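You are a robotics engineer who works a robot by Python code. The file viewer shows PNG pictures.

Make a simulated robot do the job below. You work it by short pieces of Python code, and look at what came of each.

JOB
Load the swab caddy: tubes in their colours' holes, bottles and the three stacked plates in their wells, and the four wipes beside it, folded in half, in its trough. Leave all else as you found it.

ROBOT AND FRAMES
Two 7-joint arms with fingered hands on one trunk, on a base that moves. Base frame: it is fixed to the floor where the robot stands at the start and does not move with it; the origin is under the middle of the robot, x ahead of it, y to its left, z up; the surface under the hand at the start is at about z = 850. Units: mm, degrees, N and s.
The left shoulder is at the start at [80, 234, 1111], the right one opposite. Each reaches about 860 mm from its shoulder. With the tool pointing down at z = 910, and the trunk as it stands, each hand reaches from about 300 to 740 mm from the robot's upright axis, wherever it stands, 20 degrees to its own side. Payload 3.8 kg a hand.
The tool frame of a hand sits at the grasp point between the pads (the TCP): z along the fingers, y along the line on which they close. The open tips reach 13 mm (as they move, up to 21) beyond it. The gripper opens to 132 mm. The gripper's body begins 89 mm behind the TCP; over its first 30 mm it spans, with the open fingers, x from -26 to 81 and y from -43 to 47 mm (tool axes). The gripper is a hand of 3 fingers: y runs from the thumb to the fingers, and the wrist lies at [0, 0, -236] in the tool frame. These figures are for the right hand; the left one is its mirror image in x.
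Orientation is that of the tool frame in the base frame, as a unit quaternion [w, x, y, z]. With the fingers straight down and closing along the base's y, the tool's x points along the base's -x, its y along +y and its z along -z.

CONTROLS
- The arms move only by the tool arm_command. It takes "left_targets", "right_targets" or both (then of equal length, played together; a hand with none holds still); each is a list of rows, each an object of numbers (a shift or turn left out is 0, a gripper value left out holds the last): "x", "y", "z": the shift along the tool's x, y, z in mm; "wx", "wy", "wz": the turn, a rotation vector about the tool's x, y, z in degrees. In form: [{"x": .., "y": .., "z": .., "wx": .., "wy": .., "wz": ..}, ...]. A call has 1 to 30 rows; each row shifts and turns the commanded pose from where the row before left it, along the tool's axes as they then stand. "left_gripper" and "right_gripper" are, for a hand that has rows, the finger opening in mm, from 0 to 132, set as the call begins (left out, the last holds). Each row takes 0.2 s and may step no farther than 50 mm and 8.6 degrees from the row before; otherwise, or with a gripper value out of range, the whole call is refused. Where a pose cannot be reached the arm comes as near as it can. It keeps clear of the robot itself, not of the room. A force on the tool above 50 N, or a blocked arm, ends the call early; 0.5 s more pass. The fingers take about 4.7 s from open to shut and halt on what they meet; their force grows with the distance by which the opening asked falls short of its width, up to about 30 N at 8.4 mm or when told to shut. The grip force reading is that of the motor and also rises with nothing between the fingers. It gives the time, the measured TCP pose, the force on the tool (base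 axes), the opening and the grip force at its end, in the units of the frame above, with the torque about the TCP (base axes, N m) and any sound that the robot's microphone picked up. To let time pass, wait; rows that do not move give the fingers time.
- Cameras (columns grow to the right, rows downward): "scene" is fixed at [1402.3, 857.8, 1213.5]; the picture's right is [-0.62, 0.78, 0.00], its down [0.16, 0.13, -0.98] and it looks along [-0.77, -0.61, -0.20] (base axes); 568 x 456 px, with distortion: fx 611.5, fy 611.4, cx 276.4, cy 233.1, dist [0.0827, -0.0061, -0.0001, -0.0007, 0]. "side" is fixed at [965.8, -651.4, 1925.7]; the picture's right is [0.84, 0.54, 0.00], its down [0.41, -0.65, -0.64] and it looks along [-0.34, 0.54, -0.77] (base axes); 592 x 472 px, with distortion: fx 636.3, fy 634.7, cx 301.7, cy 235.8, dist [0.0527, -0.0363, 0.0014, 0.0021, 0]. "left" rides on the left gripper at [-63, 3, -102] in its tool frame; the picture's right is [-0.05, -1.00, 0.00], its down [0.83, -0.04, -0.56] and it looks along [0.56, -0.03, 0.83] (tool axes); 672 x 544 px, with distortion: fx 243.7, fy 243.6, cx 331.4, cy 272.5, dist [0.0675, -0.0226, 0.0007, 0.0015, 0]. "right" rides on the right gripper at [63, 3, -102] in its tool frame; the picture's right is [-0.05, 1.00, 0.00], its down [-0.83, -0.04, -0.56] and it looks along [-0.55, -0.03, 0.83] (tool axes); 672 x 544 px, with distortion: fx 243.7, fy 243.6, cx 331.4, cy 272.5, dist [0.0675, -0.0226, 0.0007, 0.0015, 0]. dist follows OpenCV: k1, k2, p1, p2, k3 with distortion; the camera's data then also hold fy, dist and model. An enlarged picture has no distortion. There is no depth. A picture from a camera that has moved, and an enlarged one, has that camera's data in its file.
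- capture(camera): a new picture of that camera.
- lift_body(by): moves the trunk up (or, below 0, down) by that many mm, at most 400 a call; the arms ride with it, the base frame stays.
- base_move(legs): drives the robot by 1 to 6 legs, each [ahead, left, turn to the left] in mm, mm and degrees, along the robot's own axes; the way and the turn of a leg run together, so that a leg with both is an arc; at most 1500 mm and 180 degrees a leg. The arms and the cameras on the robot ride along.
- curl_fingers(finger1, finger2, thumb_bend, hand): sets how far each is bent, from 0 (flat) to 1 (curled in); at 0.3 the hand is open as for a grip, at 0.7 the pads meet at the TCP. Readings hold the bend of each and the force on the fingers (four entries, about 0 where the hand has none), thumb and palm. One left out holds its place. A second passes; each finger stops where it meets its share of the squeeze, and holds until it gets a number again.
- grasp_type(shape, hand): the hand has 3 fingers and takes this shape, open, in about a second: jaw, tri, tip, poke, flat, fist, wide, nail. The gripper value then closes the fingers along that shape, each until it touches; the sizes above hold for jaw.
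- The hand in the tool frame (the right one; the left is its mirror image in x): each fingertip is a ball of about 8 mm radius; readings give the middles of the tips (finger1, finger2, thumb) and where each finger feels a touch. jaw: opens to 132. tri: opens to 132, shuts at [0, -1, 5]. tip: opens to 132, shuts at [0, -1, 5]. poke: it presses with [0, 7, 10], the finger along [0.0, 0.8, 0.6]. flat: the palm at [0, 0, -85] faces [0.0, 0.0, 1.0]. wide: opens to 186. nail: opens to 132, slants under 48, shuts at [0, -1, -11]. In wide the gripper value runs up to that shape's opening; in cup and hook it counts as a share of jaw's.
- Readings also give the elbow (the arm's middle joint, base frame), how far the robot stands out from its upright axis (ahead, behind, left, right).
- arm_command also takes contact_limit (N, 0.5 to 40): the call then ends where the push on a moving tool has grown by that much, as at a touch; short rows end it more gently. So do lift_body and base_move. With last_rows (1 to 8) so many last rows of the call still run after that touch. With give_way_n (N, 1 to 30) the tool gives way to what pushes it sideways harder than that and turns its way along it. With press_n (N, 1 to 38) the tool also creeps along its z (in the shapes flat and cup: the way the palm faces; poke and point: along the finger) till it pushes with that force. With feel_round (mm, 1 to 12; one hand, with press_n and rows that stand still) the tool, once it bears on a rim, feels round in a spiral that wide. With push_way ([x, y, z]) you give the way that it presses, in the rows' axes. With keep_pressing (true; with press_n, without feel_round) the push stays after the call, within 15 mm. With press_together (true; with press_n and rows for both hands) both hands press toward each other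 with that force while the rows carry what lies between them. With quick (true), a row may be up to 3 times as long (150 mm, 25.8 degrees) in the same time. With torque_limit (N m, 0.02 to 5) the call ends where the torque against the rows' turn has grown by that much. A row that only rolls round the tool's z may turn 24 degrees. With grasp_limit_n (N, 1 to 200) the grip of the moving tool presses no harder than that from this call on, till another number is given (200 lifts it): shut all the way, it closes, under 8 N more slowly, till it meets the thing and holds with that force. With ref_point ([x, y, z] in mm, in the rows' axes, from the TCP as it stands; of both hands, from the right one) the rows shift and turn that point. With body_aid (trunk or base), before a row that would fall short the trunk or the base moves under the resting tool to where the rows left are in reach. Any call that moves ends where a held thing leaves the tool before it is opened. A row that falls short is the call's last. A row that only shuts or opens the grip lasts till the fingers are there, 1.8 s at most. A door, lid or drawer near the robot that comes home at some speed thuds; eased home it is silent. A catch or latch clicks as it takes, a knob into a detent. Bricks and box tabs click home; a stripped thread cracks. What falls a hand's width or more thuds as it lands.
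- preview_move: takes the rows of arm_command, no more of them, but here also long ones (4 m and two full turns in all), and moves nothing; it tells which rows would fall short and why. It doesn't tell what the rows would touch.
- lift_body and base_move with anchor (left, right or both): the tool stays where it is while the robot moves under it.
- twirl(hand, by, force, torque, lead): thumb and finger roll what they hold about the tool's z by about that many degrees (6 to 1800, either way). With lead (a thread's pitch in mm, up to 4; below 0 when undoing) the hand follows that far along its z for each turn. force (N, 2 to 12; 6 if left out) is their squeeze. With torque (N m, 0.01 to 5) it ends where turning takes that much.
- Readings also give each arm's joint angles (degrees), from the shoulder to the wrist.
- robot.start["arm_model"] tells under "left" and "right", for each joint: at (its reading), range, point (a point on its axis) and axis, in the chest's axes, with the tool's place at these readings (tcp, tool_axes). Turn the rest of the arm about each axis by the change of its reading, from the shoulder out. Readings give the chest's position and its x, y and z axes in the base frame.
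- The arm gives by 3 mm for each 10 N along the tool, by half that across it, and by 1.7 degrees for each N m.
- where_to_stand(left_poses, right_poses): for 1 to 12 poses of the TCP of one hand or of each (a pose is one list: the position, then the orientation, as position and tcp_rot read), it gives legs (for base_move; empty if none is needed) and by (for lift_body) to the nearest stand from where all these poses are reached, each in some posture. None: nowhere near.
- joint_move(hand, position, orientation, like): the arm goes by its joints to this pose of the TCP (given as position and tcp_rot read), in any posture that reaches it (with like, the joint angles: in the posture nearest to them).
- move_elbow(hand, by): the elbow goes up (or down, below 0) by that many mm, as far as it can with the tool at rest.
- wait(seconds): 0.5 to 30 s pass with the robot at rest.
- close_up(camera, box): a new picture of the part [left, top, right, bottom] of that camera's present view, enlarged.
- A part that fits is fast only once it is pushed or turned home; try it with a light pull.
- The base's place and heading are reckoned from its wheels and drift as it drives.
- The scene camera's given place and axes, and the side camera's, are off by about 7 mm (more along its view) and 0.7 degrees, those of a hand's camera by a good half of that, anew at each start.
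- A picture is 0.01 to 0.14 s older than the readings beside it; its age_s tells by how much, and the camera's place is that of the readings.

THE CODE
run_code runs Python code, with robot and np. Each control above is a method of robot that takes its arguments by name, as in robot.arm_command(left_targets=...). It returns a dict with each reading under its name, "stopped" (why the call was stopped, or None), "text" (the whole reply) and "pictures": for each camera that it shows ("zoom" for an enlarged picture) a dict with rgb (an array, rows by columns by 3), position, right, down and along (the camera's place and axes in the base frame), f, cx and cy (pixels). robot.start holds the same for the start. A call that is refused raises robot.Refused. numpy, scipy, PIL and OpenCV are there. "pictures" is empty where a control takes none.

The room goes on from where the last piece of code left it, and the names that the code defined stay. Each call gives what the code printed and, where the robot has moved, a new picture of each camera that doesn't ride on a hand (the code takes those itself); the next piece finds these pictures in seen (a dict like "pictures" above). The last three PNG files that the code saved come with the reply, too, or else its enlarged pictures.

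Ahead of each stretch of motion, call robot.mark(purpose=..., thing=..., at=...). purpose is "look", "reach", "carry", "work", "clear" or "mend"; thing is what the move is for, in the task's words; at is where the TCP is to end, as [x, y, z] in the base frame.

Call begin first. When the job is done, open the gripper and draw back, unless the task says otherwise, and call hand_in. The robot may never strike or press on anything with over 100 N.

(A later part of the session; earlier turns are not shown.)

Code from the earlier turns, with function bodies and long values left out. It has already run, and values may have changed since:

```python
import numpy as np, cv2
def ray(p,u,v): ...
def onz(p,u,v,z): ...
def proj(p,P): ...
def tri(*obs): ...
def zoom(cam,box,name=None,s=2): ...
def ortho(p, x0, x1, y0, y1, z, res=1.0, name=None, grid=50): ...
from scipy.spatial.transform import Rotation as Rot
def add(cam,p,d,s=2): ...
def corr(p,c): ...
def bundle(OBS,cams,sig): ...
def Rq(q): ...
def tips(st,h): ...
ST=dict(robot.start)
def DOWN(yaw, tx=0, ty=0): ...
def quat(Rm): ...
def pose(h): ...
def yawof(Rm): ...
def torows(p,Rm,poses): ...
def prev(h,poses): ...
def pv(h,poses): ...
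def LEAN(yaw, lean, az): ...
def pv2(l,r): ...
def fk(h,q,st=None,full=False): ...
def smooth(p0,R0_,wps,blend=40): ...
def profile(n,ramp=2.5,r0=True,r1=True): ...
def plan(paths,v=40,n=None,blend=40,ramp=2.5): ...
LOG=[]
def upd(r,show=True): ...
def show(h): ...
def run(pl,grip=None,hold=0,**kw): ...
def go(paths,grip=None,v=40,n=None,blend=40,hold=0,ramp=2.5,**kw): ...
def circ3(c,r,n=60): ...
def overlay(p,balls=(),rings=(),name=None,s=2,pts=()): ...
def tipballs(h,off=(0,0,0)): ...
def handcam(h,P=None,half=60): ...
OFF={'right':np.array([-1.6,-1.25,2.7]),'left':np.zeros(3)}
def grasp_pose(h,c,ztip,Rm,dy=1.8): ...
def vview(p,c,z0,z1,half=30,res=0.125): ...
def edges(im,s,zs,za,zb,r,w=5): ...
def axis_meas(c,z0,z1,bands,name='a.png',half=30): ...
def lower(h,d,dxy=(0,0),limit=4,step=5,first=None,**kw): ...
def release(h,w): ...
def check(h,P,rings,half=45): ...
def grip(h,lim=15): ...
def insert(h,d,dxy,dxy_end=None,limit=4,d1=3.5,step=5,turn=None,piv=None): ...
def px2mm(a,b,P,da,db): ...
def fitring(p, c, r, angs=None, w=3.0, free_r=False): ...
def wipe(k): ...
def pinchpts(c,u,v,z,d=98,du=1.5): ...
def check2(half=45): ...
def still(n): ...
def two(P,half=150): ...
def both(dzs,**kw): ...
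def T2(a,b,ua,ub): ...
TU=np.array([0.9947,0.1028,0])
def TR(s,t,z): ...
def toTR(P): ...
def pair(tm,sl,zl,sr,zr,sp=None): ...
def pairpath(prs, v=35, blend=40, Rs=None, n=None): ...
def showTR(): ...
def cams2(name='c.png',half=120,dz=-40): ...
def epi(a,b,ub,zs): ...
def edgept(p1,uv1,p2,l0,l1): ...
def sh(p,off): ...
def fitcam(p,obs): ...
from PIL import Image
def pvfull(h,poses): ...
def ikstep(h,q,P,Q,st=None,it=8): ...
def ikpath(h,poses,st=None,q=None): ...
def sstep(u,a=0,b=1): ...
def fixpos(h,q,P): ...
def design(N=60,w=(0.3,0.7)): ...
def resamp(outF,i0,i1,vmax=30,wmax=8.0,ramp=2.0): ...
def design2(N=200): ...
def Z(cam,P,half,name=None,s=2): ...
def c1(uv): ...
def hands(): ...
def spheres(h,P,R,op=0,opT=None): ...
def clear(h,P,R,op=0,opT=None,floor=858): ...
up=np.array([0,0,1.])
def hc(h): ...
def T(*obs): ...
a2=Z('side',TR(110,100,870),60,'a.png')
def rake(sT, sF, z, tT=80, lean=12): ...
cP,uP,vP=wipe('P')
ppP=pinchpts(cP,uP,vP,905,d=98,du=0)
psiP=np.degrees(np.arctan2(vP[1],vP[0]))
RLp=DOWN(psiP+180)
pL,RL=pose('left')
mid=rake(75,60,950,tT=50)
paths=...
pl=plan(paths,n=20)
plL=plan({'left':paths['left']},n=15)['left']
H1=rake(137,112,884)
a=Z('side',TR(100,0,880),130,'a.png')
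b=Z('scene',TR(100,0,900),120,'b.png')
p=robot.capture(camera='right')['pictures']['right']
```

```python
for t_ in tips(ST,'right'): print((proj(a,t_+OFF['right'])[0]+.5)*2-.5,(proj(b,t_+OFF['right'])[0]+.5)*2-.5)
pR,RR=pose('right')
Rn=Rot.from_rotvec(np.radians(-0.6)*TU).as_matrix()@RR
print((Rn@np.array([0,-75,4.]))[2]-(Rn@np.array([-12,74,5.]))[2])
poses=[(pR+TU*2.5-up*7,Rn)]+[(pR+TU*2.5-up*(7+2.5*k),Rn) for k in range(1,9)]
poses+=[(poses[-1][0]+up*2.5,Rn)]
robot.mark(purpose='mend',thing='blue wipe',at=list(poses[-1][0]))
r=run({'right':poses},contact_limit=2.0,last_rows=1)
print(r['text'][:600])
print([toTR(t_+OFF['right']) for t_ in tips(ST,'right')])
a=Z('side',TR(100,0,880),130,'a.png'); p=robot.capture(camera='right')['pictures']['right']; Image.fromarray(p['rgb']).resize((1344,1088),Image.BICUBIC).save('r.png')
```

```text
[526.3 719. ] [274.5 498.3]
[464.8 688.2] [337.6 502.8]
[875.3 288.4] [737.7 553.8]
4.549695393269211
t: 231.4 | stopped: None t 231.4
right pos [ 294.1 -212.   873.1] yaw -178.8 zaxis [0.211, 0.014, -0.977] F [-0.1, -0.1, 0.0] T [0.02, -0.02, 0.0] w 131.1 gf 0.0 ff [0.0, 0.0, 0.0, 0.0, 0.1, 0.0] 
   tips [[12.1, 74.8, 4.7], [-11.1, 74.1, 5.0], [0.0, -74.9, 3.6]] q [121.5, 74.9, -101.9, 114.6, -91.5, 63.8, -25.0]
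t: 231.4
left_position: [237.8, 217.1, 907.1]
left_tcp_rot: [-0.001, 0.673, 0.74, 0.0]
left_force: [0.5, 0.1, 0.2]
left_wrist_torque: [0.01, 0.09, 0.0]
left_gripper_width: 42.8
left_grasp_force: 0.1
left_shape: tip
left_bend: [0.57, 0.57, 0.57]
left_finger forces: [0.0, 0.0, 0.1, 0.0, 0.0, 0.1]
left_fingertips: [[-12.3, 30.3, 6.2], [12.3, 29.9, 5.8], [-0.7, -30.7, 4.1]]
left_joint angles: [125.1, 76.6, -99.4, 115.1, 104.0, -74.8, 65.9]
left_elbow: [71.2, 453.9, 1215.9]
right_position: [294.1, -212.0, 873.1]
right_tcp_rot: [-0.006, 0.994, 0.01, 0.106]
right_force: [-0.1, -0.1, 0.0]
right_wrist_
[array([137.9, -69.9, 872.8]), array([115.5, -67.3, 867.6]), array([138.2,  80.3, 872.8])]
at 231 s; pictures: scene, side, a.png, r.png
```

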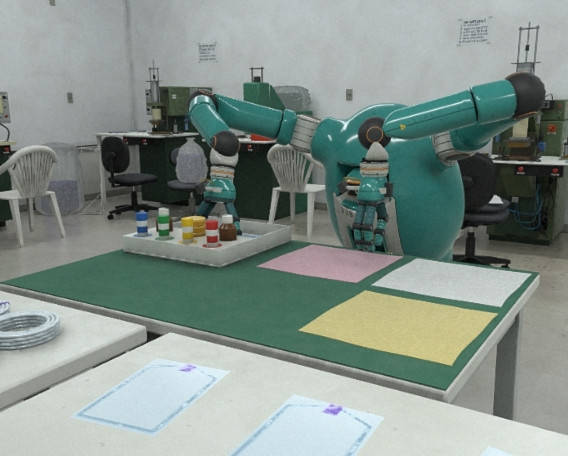

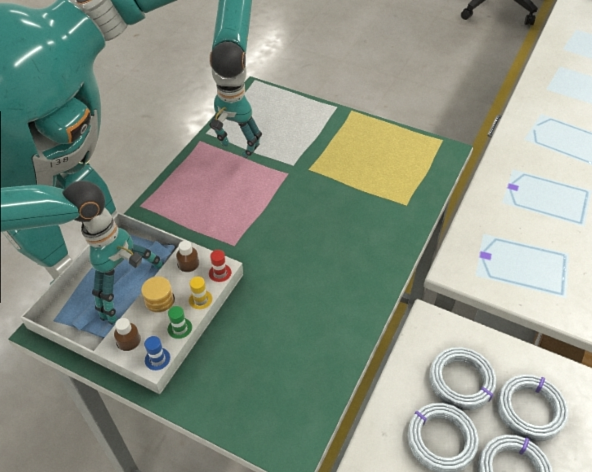

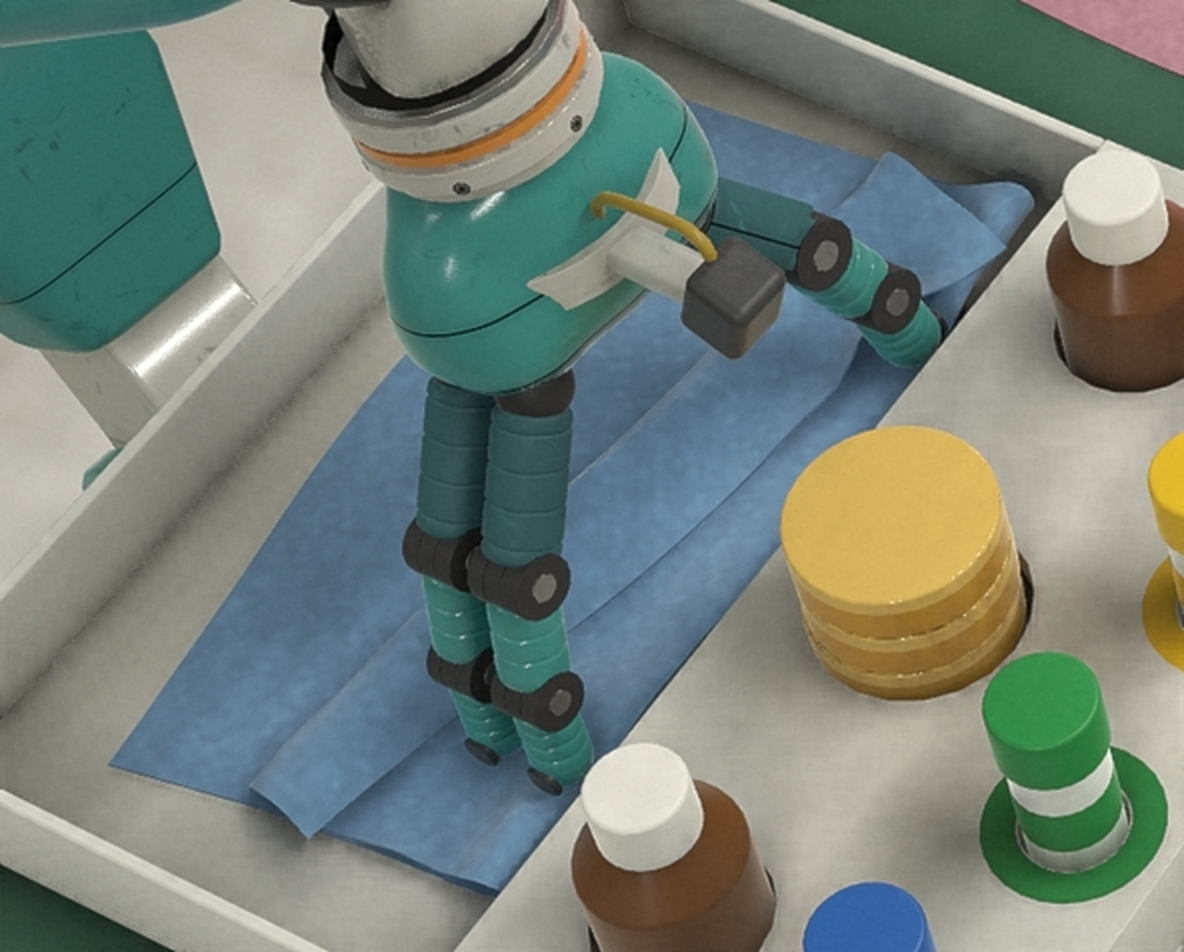

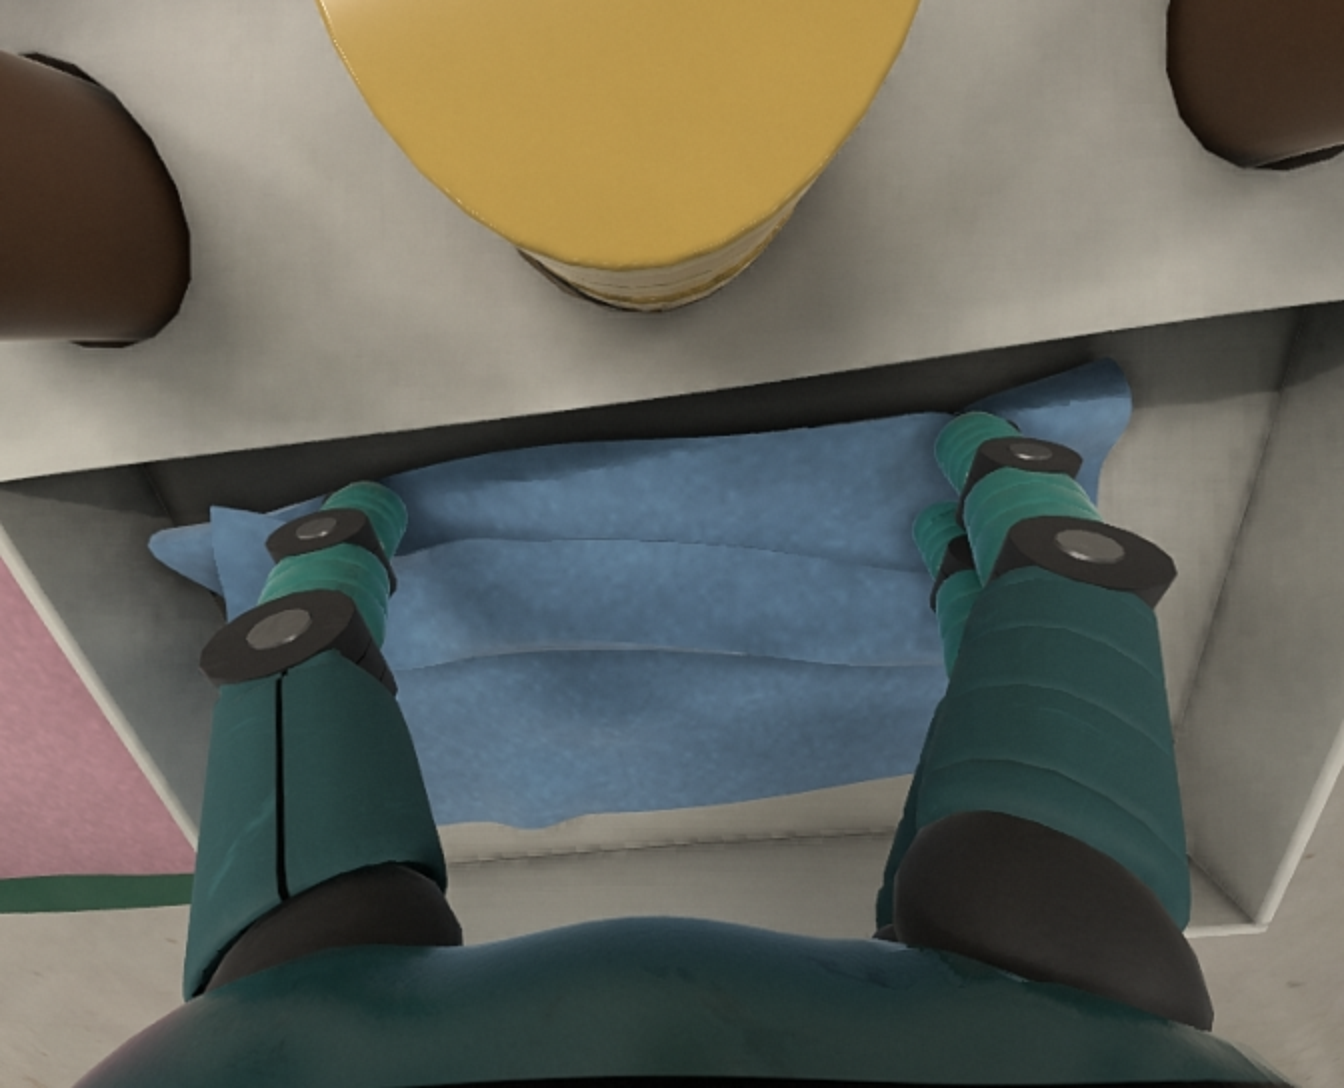

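```python
def rake2(sT,sF,z,tT=80,lean=12):
    P,R=rake(sT,sF,z,tT,lean); R=Rot.from_rotvec(np.radians(-0.6)*TU).as_matrix()@R
    P=TR(sT,tT,0)-R@np.array([0,-75,4.]); P[2]=z-(R@np.array([-12,74,5.]))[2]
    return P-OFF['right'],R
E1=rake2(82,70,868.0,tT=82)
robot.mark(purpose='mend',thing='blue wipe',at=list(E1[0]))
r=go({'right':[E1]},v=9,ramp=1.5)
print([toTR(t_+OFF['right']) for t_ in tips(ST,'right')])
a=Z('side',TR(80,0,880),140,'a.png'); p=robot.capture(camera='right')['pictures']['right']; Image.fromarray(p['rgb']).resize((1344,1088),Image.BICUBIC).save('r.png')
```

```text
t: 233.3 | stopped: None t 233.3
right pos [ 244.5 -215.8  872.7] yaw -174.3 zaxis [0.205, 0.004, -0.979] F [0.0, 0.4, -0.3] T [-0.05, -0.02, -0.02] w 131.1 gf 0.0 ff [0.0, 0.0, 0.0, 0.1, 0.0, 0.0] 
   tips [[12.1, 74.8, 4.7], [-11.1, 74.1, 5.0], [0.0, -74.9, 3.6]] q [121.7, 79.5, -101.7, 125.5, -94.8, 65.6, -22.8]
[array([ 94. , -67.9, 874.3]), array([ 71.4, -67.2, 869.2]), array([ 82.6,  81.8, 870.5])]
at 233 s; pictures: scene, side, a.png, r.png
```

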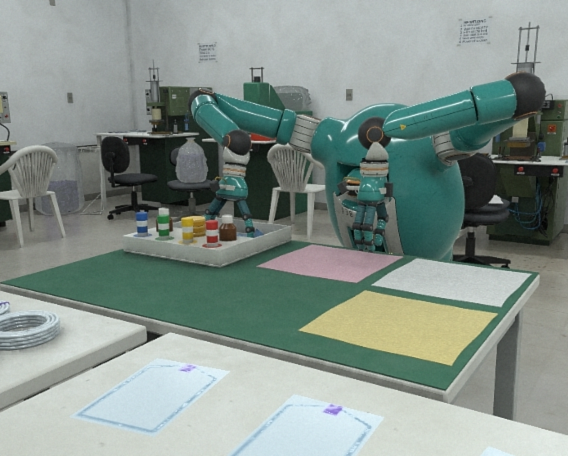

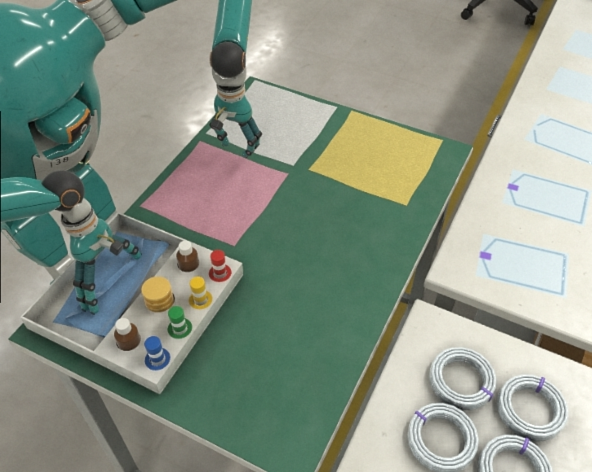

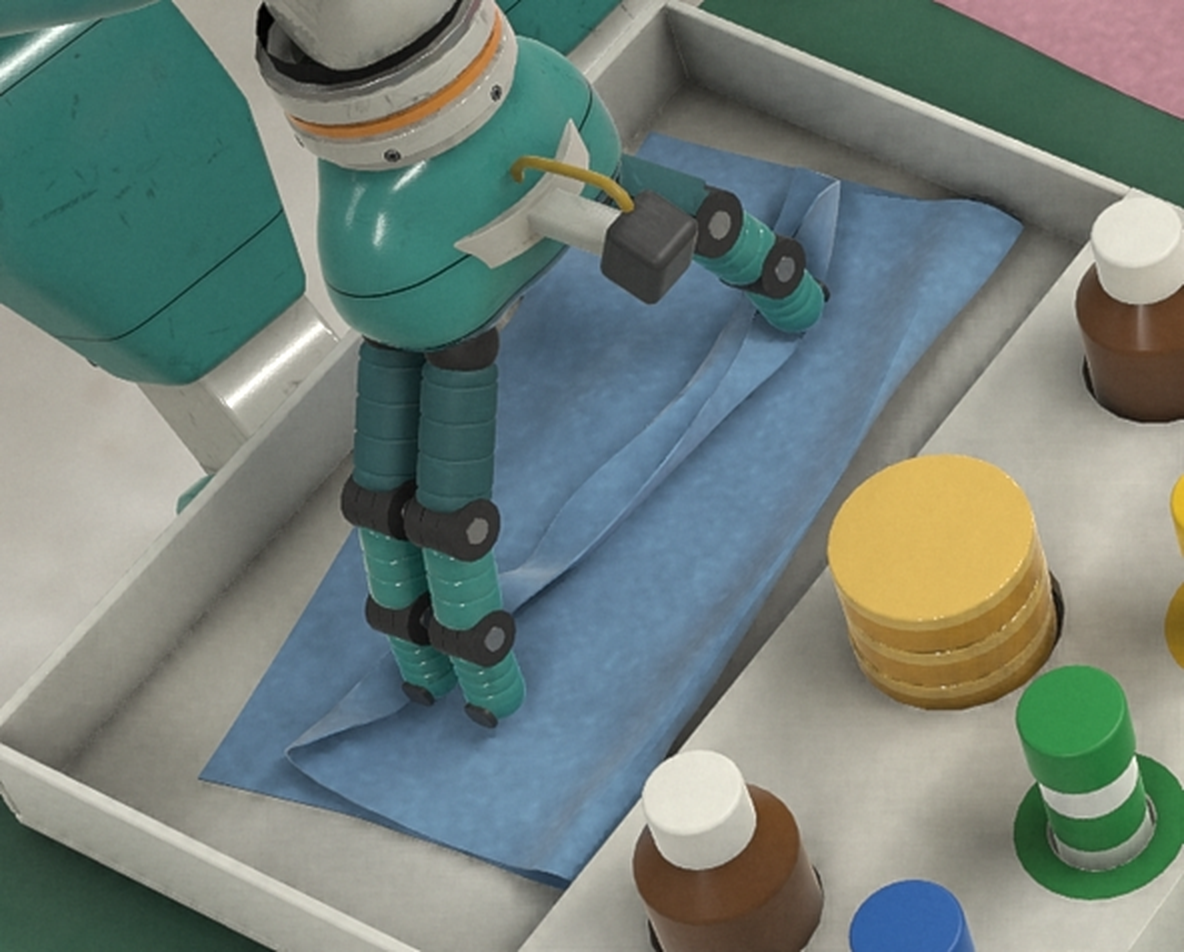

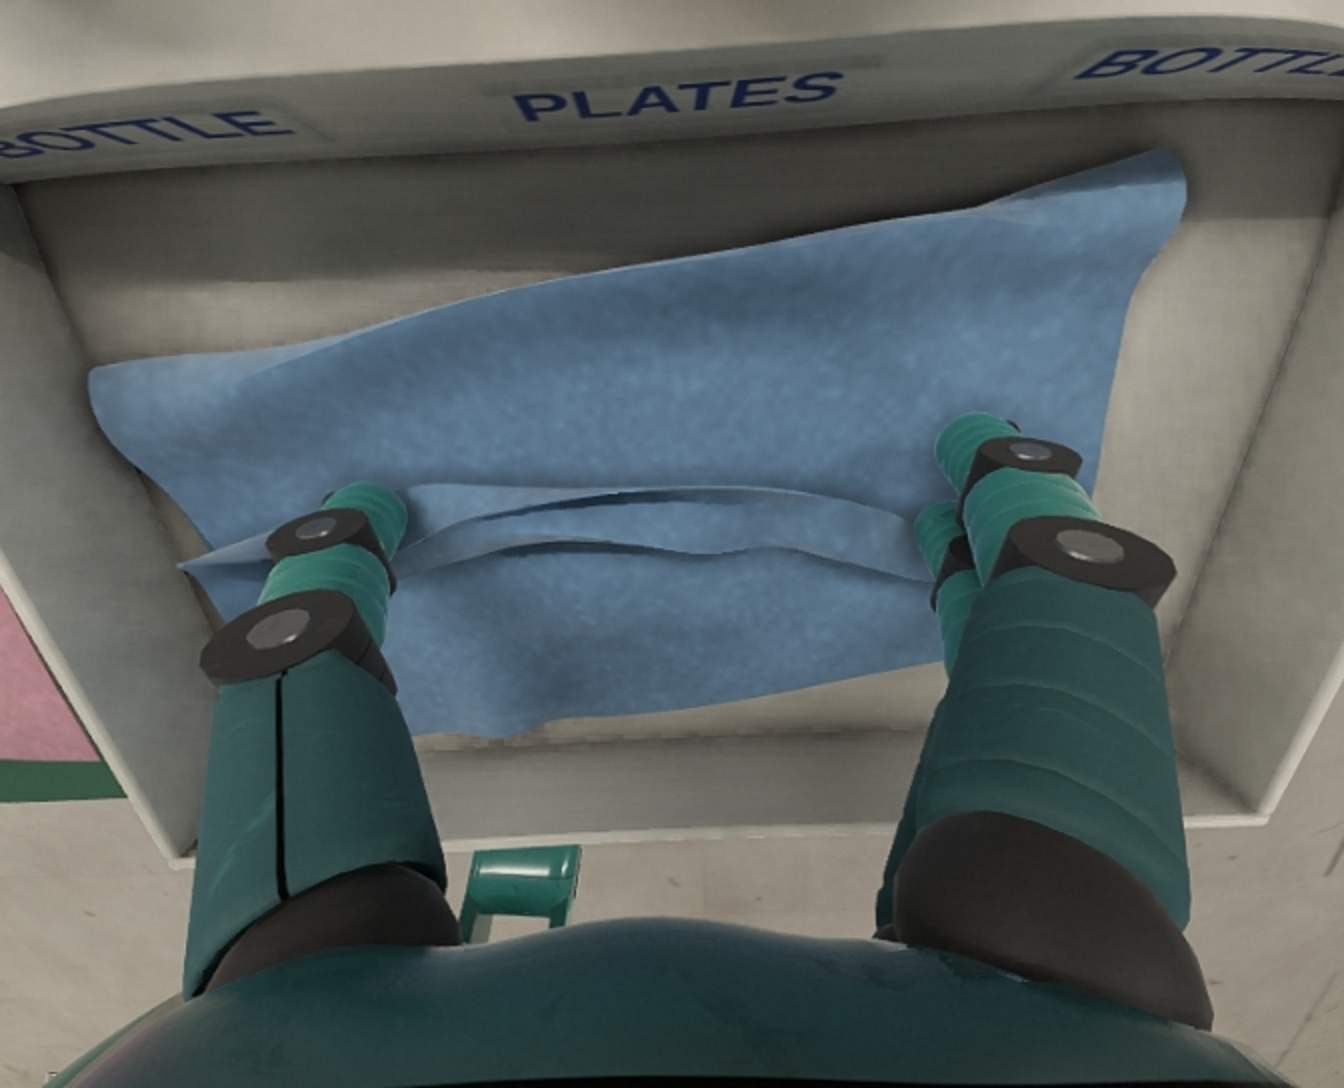

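```python
def rake3(sT,sF,zF,zT,tT=82,lean=12):
    P,R=rake(sT,sF,zF,tT,lean)
    for _ in range(3):
        dz=(R@np.array([0,-74.9,3.6]))[2]-(R@np.array([-11.5,74.1,5.]))[2]
        R=Rot.from_rotvec(((zT-zF)-dz)/149*TU).as_matrix()@R
    P=TR(sT,tT,0)-R@np.array([0,-75,4.]); P[2]=zF-(R@np.array([-11.5,74.1,5.]))[2]
    return P-OFF['right'],R
E2=rake3(27,29,869,872,tT=84,lean=7); E3=rake3(24,26,890,893,tT=84,lean=5); E4=rake3(40,40,925,928,tT=90,lean=3)
pl=plan({'right':[(E2[0],E2[1],5)]},v=10,ramp=1.5)['right']+[E3,E4]
print([min(clear('right',p,R,140).values()) for p,R in pl],[clear('right',p,R,140)['near'] for p,R in pl])
robot.mark(purpose='mend',thing='blue wipe',at=list(E4[0]))
r=run({'right':pl})
a=Z('side',TR(80,0,880),150,'a.png'); p=robot.capture(camera='right')['pictures']['right']; Image.fromarray(p['rgb']).resize((1344,1088),Image.BICUBIC).save('r.png')
```

```text
[2, 2, 2, 2, 1, 1, 12, 42] [47, 40, 33, 25, 15, 10, 12, 42]
t: 235.5 | stopped: None t 235.5
right pos [ 207.8 -211.6  928.5] yaw -169.2 zaxis [0.054, 0.023, -0.998] F [-0.3, -0.1, -0.1] T [0.02, -0.05, 0.0] w 131.1 gf 0.0 ff [0.0, 0.0, 0.0, 0.1, 0.1, 0.0] 
   tips [[12.1, 74.8, 4.7], [-11.1, 74.1, 5.0], [0.0, -74.9, 3.6]] q [128.3, 82.2, -98.1, 124.9, -77.1, 74.4, -34.3]
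at 236 s; pictures: scene, side, a.png, r.png
```

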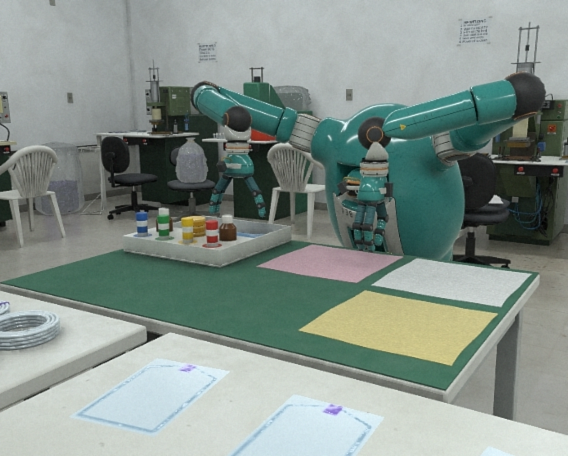

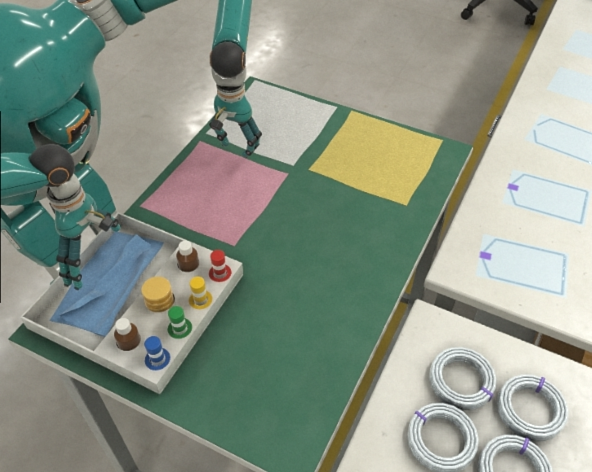

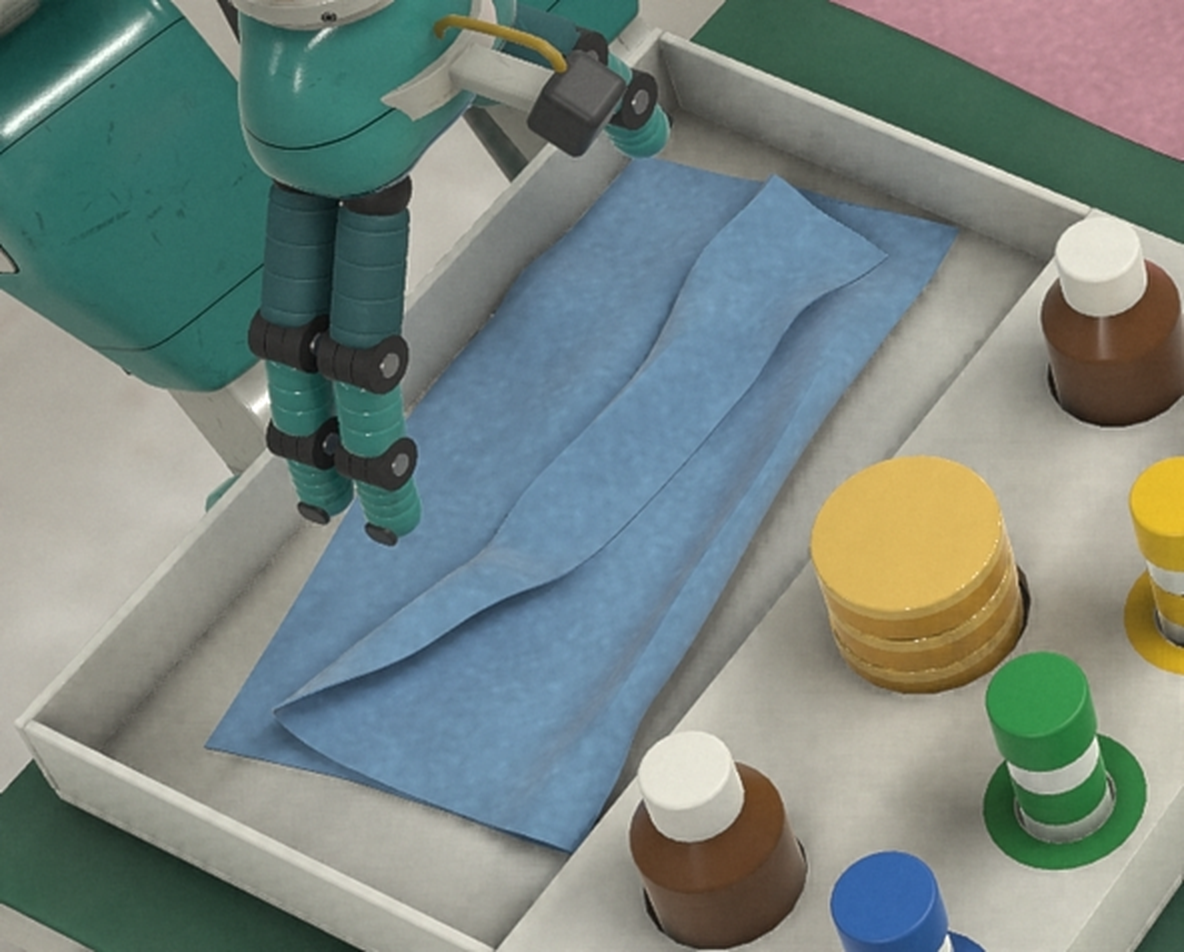

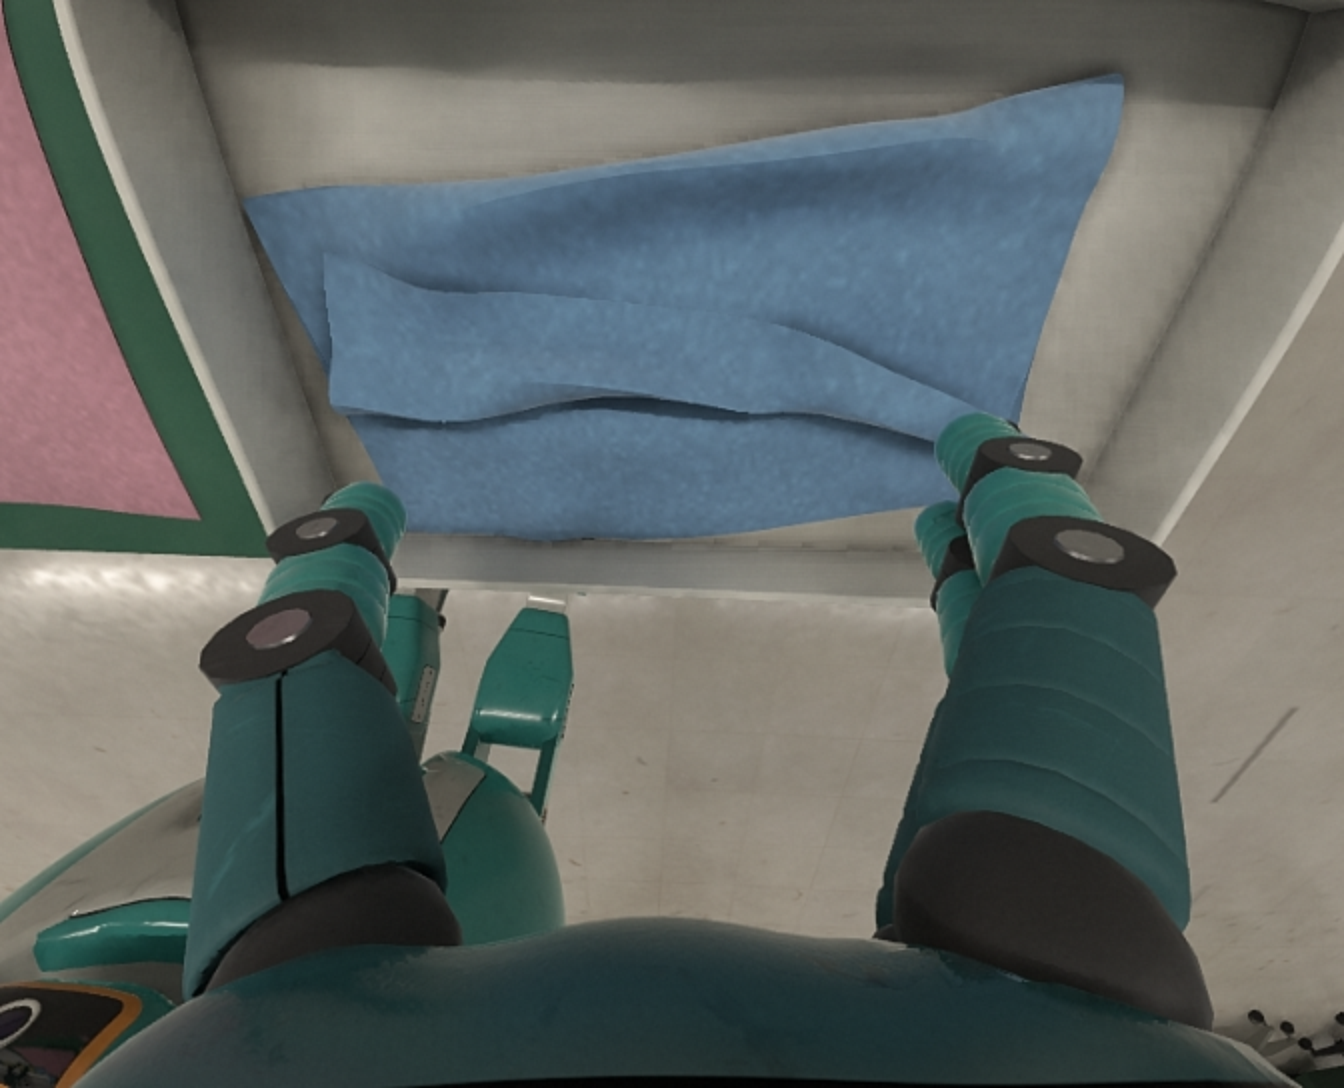

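```python
pr=dict(p); pr['position']=np.array(p['position'])+OFF['right']
def cross(pa,uv,pb,poly,z0=850,z1=900):
    poly=np.array(poly,float); best=None
    for z in np.arange(z0,z1,0.25):
        X=onz(pa,*c1(uv),z); q=(proj(pb,X)[0]+.5)*2-.5
        A_,B_=poly[:-1],poly[1:]; t=np.clip(((q-A_)*(B_-A_)).sum(1)/((B_-A_)**2).sum(1),0,1); d=np.linalg.norm(A_+t[:,None]*(B_-A_)-q,axis=1).min()
        if best is None or d<best[0]: best=(d,toTR(X))
    return best[1],round(float(best[0]),1)
edgeR=[(325,253),(380,275),(420,288),(500,293),(600,300),(700,313),(790,325),(870,365),(960,405),(1015,422),(1060,440)]
for uv in [(275,712),(350,680),(420,650),(490,607),(560,577),(620,535),(700,445),(760,370),(800,313),(887,257)]: print('edge',cross(a,uv,pr,edgeR))
noseR=[(330,405),(400,417),(450,421),(520,405),(600,395),(700,403),(750,412),(820,415),(935,440),(1000,455)]
for uv in [(350,655),(420,605),(490,545),(530,485),(600,410),(650,350),(700,255),(775,177)]: print('nose',cross(a,uv,pr,noseR))
lowR=[(410,530),(550,539),(700,537),(820,520),(915,508)]
for uv in [(345,520),(420,410),(520,272),(600,197)]: print('low',cross(a,uv,pr,lowR))
print('foldL',T((a,(957,229)),(pr,(244,200))),'foldR',T((a,(572,855)),(pr,(1122,75))),'hemL',T((a,(887,257)),(pr,(325,253))),'BR',toTR(onz(a,*c1((205,747)),857)),'BL',toTR(onz(a,*c1((630,157)),857)))
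a2=Z('side',TR(60,-70,870),65,'a.png'); b2=Z('scene',TR(60,0,880),130,'b.png')
```

```text
edge (array([  50.8, -109. ,  882.2]), 12.8)
edge (array([ 60.1, -89. , 878. ]), 0.3)
edge (array([ 66.2, -68.1, 869.8]), 0.1)
edge (array([ 74.3, -46.3, 868.8]), 0.2)
edge (array([ 82.6, -25.7, 863. ]), 0.3)
edge (array([ 85.3,  -2.2, 856.8]), 0.2)
edge (array([ 88.4,  34.9, 859.8]), 0.2)
edge (array([ 89.6,  65.5, 862.8]), 0.1)
edge (array([ 89.9,  87.5, 866.8]), 0.3)
edge (array([ 97.4, 122.2, 860.5]), 0.2)
nose (array([ 49.4, -79. , 870.5]), 0.2)
nose (array([ 53.2, -53.7, 865.8]), 0.0)
nose (array([ 55.5, -25.1, 861.8]), 0.0)
nose (array([ 59. ,  -6.4, 871.8]), 0.0)
nose (array([ 62.1,  24.8, 874.2]), 0.1)
nose (array([ 59.8,  52. , 871.5]), 0.1)
nose (array([ 51.2,  89.6, 872.2]), 0.1)
nose (array([ 55.4, 124.9, 875.2]), 0.1)
low (array([ 34.4, -52.4, 896. ]), 0.0)
low (array([  3.1,   6.5, 861. ]), 0.0)
low (array([ 15.7,  50.3, 887.8]), 0.0)
low (array([  5.4,  96.9, 868.5]), 0.0)
foldL (array([109.7, 143. , 858.5]), [0.1, 0.1]) foldR (array([143.5, -99.4, 857.8]), [1.0, 1.0]) hemL (array([ 97.5, 122.2, 860.7]), [0.0, 0.0]) BR [  23.1 -118.1  857. ] BL [ -4.6 121.7 857. ]
at 236 s; pictures: a.png, b.png
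```

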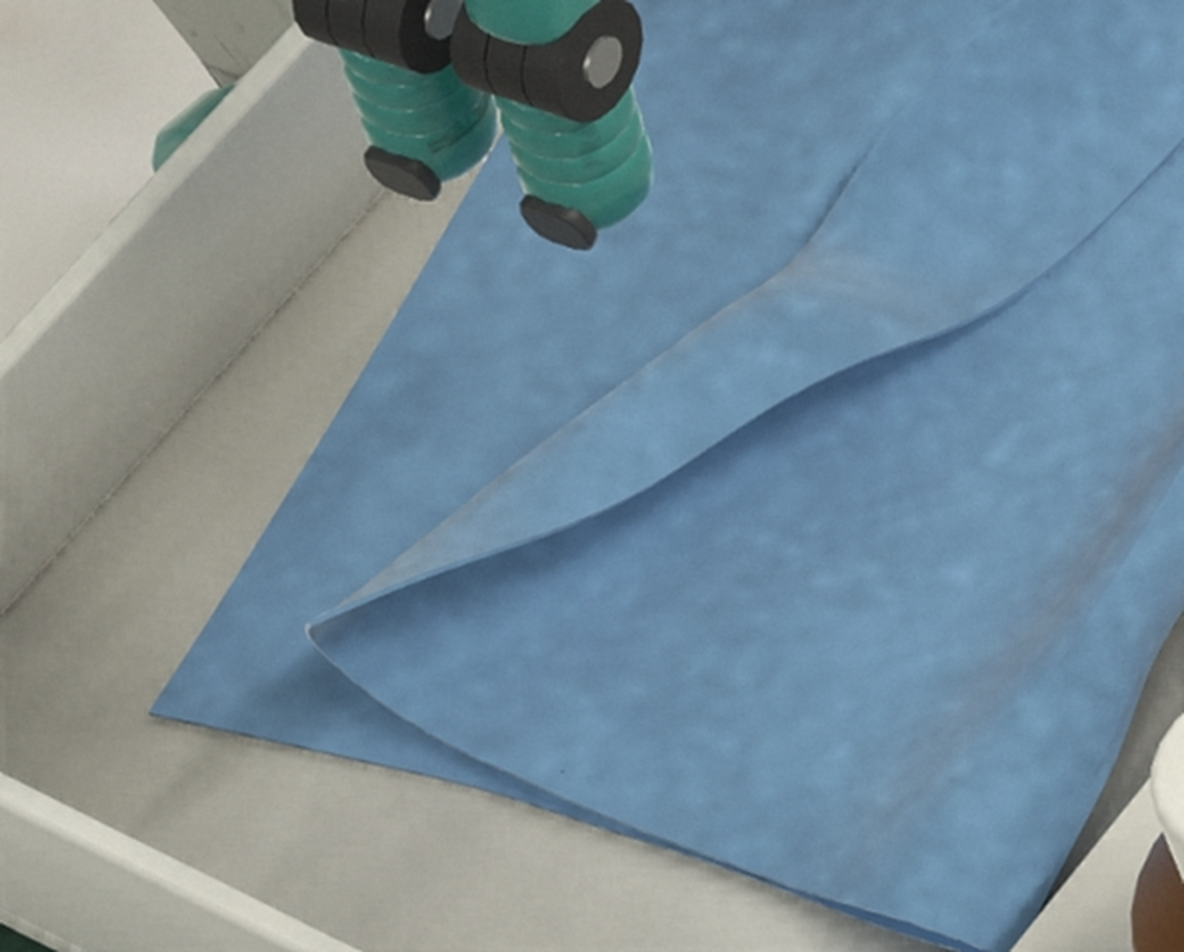

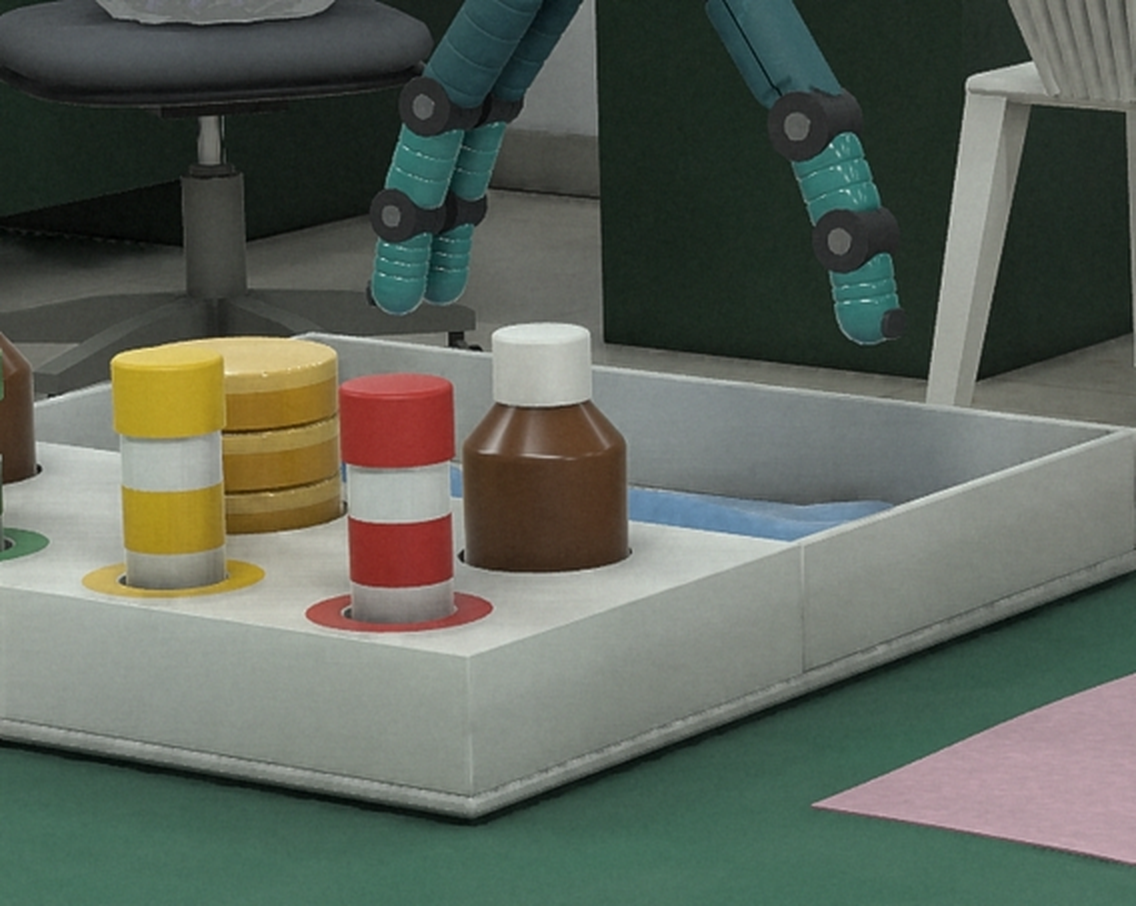

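```python
Rpl=LEAN(166,24,55); tipN=np.array([-11.5,74.1,5.])
def plow(s,t,z,R=Rpl): return TR(s,t,z)-R@tipN-OFF['right'],R
for nm,v_ in(('far',[12,74.8,4.7]),('thumb',[0,-75,3.6])): print(nm,toTR(plow(45,0,871)[0]+OFF['right']+Rpl@np.array(v_)))
pl=plan({'right':[plow(73,-104,905)+(12,),plow(70,-106,873)+(4,)]},v=22)['right']
F=smooth(*pl[-1],[plow(50,-88,871)+(12,),plow(46,-20,871)])
k=10; pl+=[F[0](u) for u in profile(k,1.5)[0]]
print(len(pl),pv('right',pl)); print([min(v for k_,v in clear('right',p,R,140).items() if k_!='floor') for p,R in pl])
robot.mark(purpose='mend',thing='blue wipe',at=list(pl[-1][0]))
r=run({'right':pl})
print([toTR(t_+OFF['right']) for t_ in tips(ST,'right')])
a=Z('side',TR(80,0,880),150,'a.png'); p=robot.capture(camera='right')['pictures']['right']; Image.fromarray(p['rgb']).resize((1344,1088),Image.BICUBIC).save('r.png')
```

```text
far [ 66.3  -9.3 874.4]
thumb [ 98.1 126.5 930.6]
22 every row is in reach
[42, 43, 45, 47, 41, 34, 28, 22, 16, 4, -6, -11, -8, -6, -2, 7, 15, 14, 14, 13, 12, 12]
t: 240.4 | stopped: None t 240.4
right pos [ 236.4 -184.   903.1] yaw 167.5 zaxis [0.229, 0.332, -0.915] F [0.4, 0.6, -0.2] T [-0.08, 0.06, 0.0] w 131.1 gf 0.1 ff [0.0, 0.0, 0.1, 0.0, 0.0, 0.1] 
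   tips [[12.1, 74.8, 4.7], [-11.1, 74.1, 5.0], [0.0, -74.9, 3.6]] q [120.4, 89.5, -99.1, 128.4, -85.2, 49.5, -12.4]
[array([ 67.3, -29.3, 874.7]), array([ 46.2, -20.1, 871.4]), array([ 99.6, 106.3, 930.6])]
at 241 s; pictures: scene, side, a.png, r.png
```

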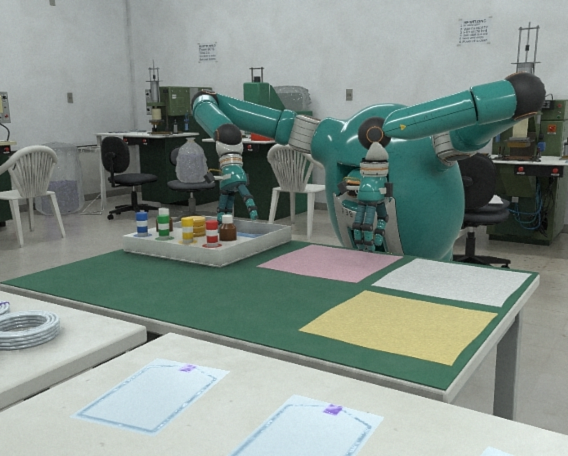

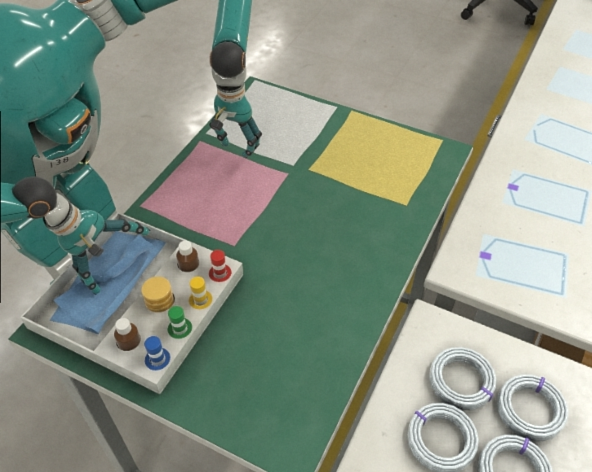

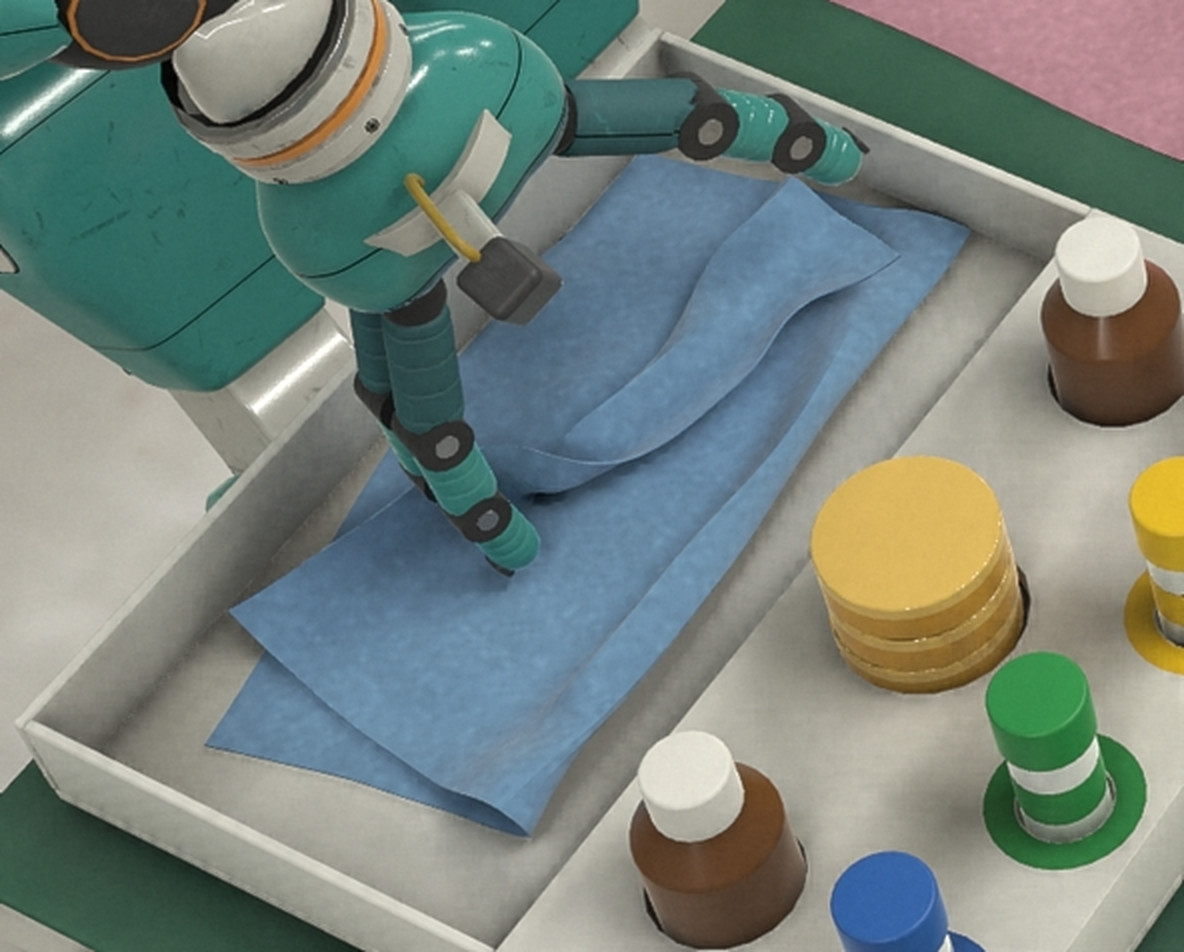

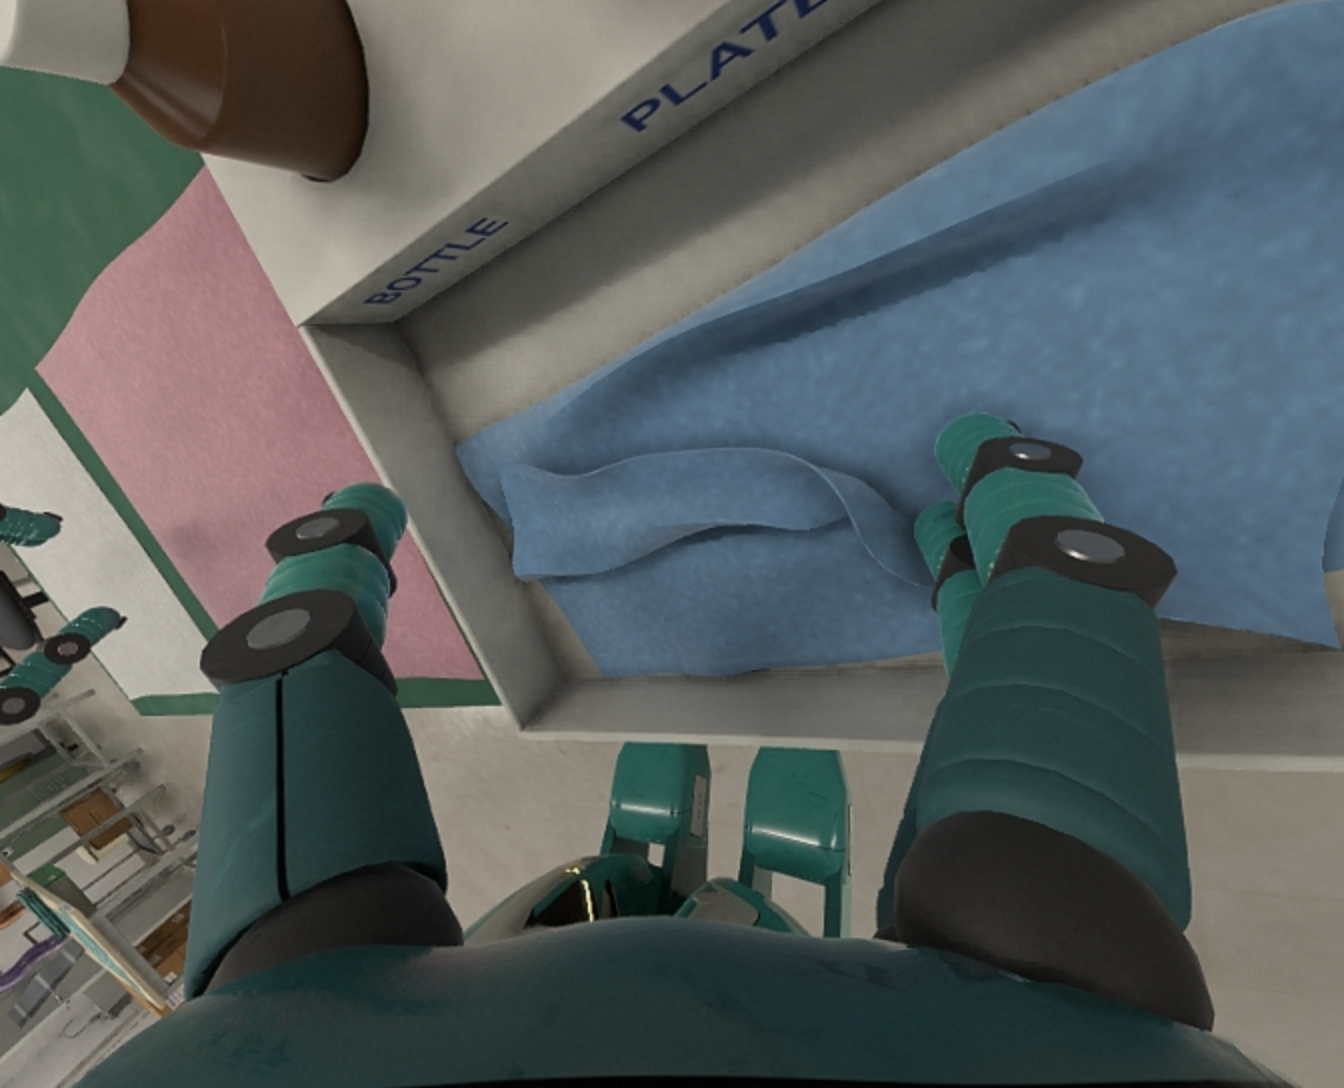

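```python
pr=dict(p); pr['position']=np.array(p['position'])+OFF['right']
edgeR=[(500,465),(560,476),(620,460),(700,450),(770,450),(810,462),(840,495),(860,535),(885,570),(925,585)]
for uv in [(500,447),(525,449),(560,459),(600,463),(650,450),(700,415),(760,360),(800,308),(850,285),(898,259)]: print('edge',cross(a,uv,pr,edgeR,850,905))
noseR=[(515,575),(580,575),(650,552),(720,527),(800,528),(845,518)]
for uv in [(565,438),(610,395),(660,350),(700,275),(750,215),(793,177)]: print('nose',cross(a,uv,pr,noseR))
print('UR',T((a,(229,610)),(pr,(1337,648))),'foldR',toTR(onz(a,*c1((528,836)),859)),'BR',toTR(onz(a,*c1((205,747)),857)),'foldL',T((a,(970,229)),(pr,(457,445))))
print('caddy corners',toTR(onz(a,*c1((20,722)),891.8)),toTR(onz(a,*c1((660,33)),891.8)))
```

```text
edge (array([ 45.8,  -1.8, 877.5]), 0.0)
edge (array([ 53.4,   0.8, 878. ]), 0.2)
edge (array([ 64.1,   3.3, 876.2]), 0.1)
edge (array([ 74.5,   8.5, 874.2]), 0.0)
edge (array([ 81.8,  21.9, 869. ]), 0.2)
edge (array([ 86.6,  40.3, 867.8]), 0.1)
edge (array([ 90.6,  65.9, 868. ]), 0.2)
edge (array([ 92.1,  86.2, 872. ]), 0.1)
edge (array([ 94.7, 106.3, 862.5]), 0.0)
edge (array([101.2, 123. , 860.8]), 0.0)
nose (array([ 57.6,  12.5, 872. ]), 0.1)
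nose (array([ 61.5,  30.7, 874.5]), 0.1)
nose (array([ 58.9,  56.3, 866. ]), 0.0)
nose (array([ 58.5,  81. , 875.8]), 0.1)
nose (array([ 59.2, 107. , 877.5]), 0.1)
nose (array([ 61.5, 126.5, 876.8]), 1.0)
UR (array([  7.8, -82.7, 870.9]), [0.5, 0.5]) foldR [ 128.1 -100.9  859. ] BR [  23.1 -118.1  857. ] foldL (array([114.2, 144. , 858.8]), [0.8, 0.8])
caddy corners [  -5.5 -147.6  891.8] [ -3.2 148.5 891.8]
at 241 s; pictures: none, as the robot has not moved
```

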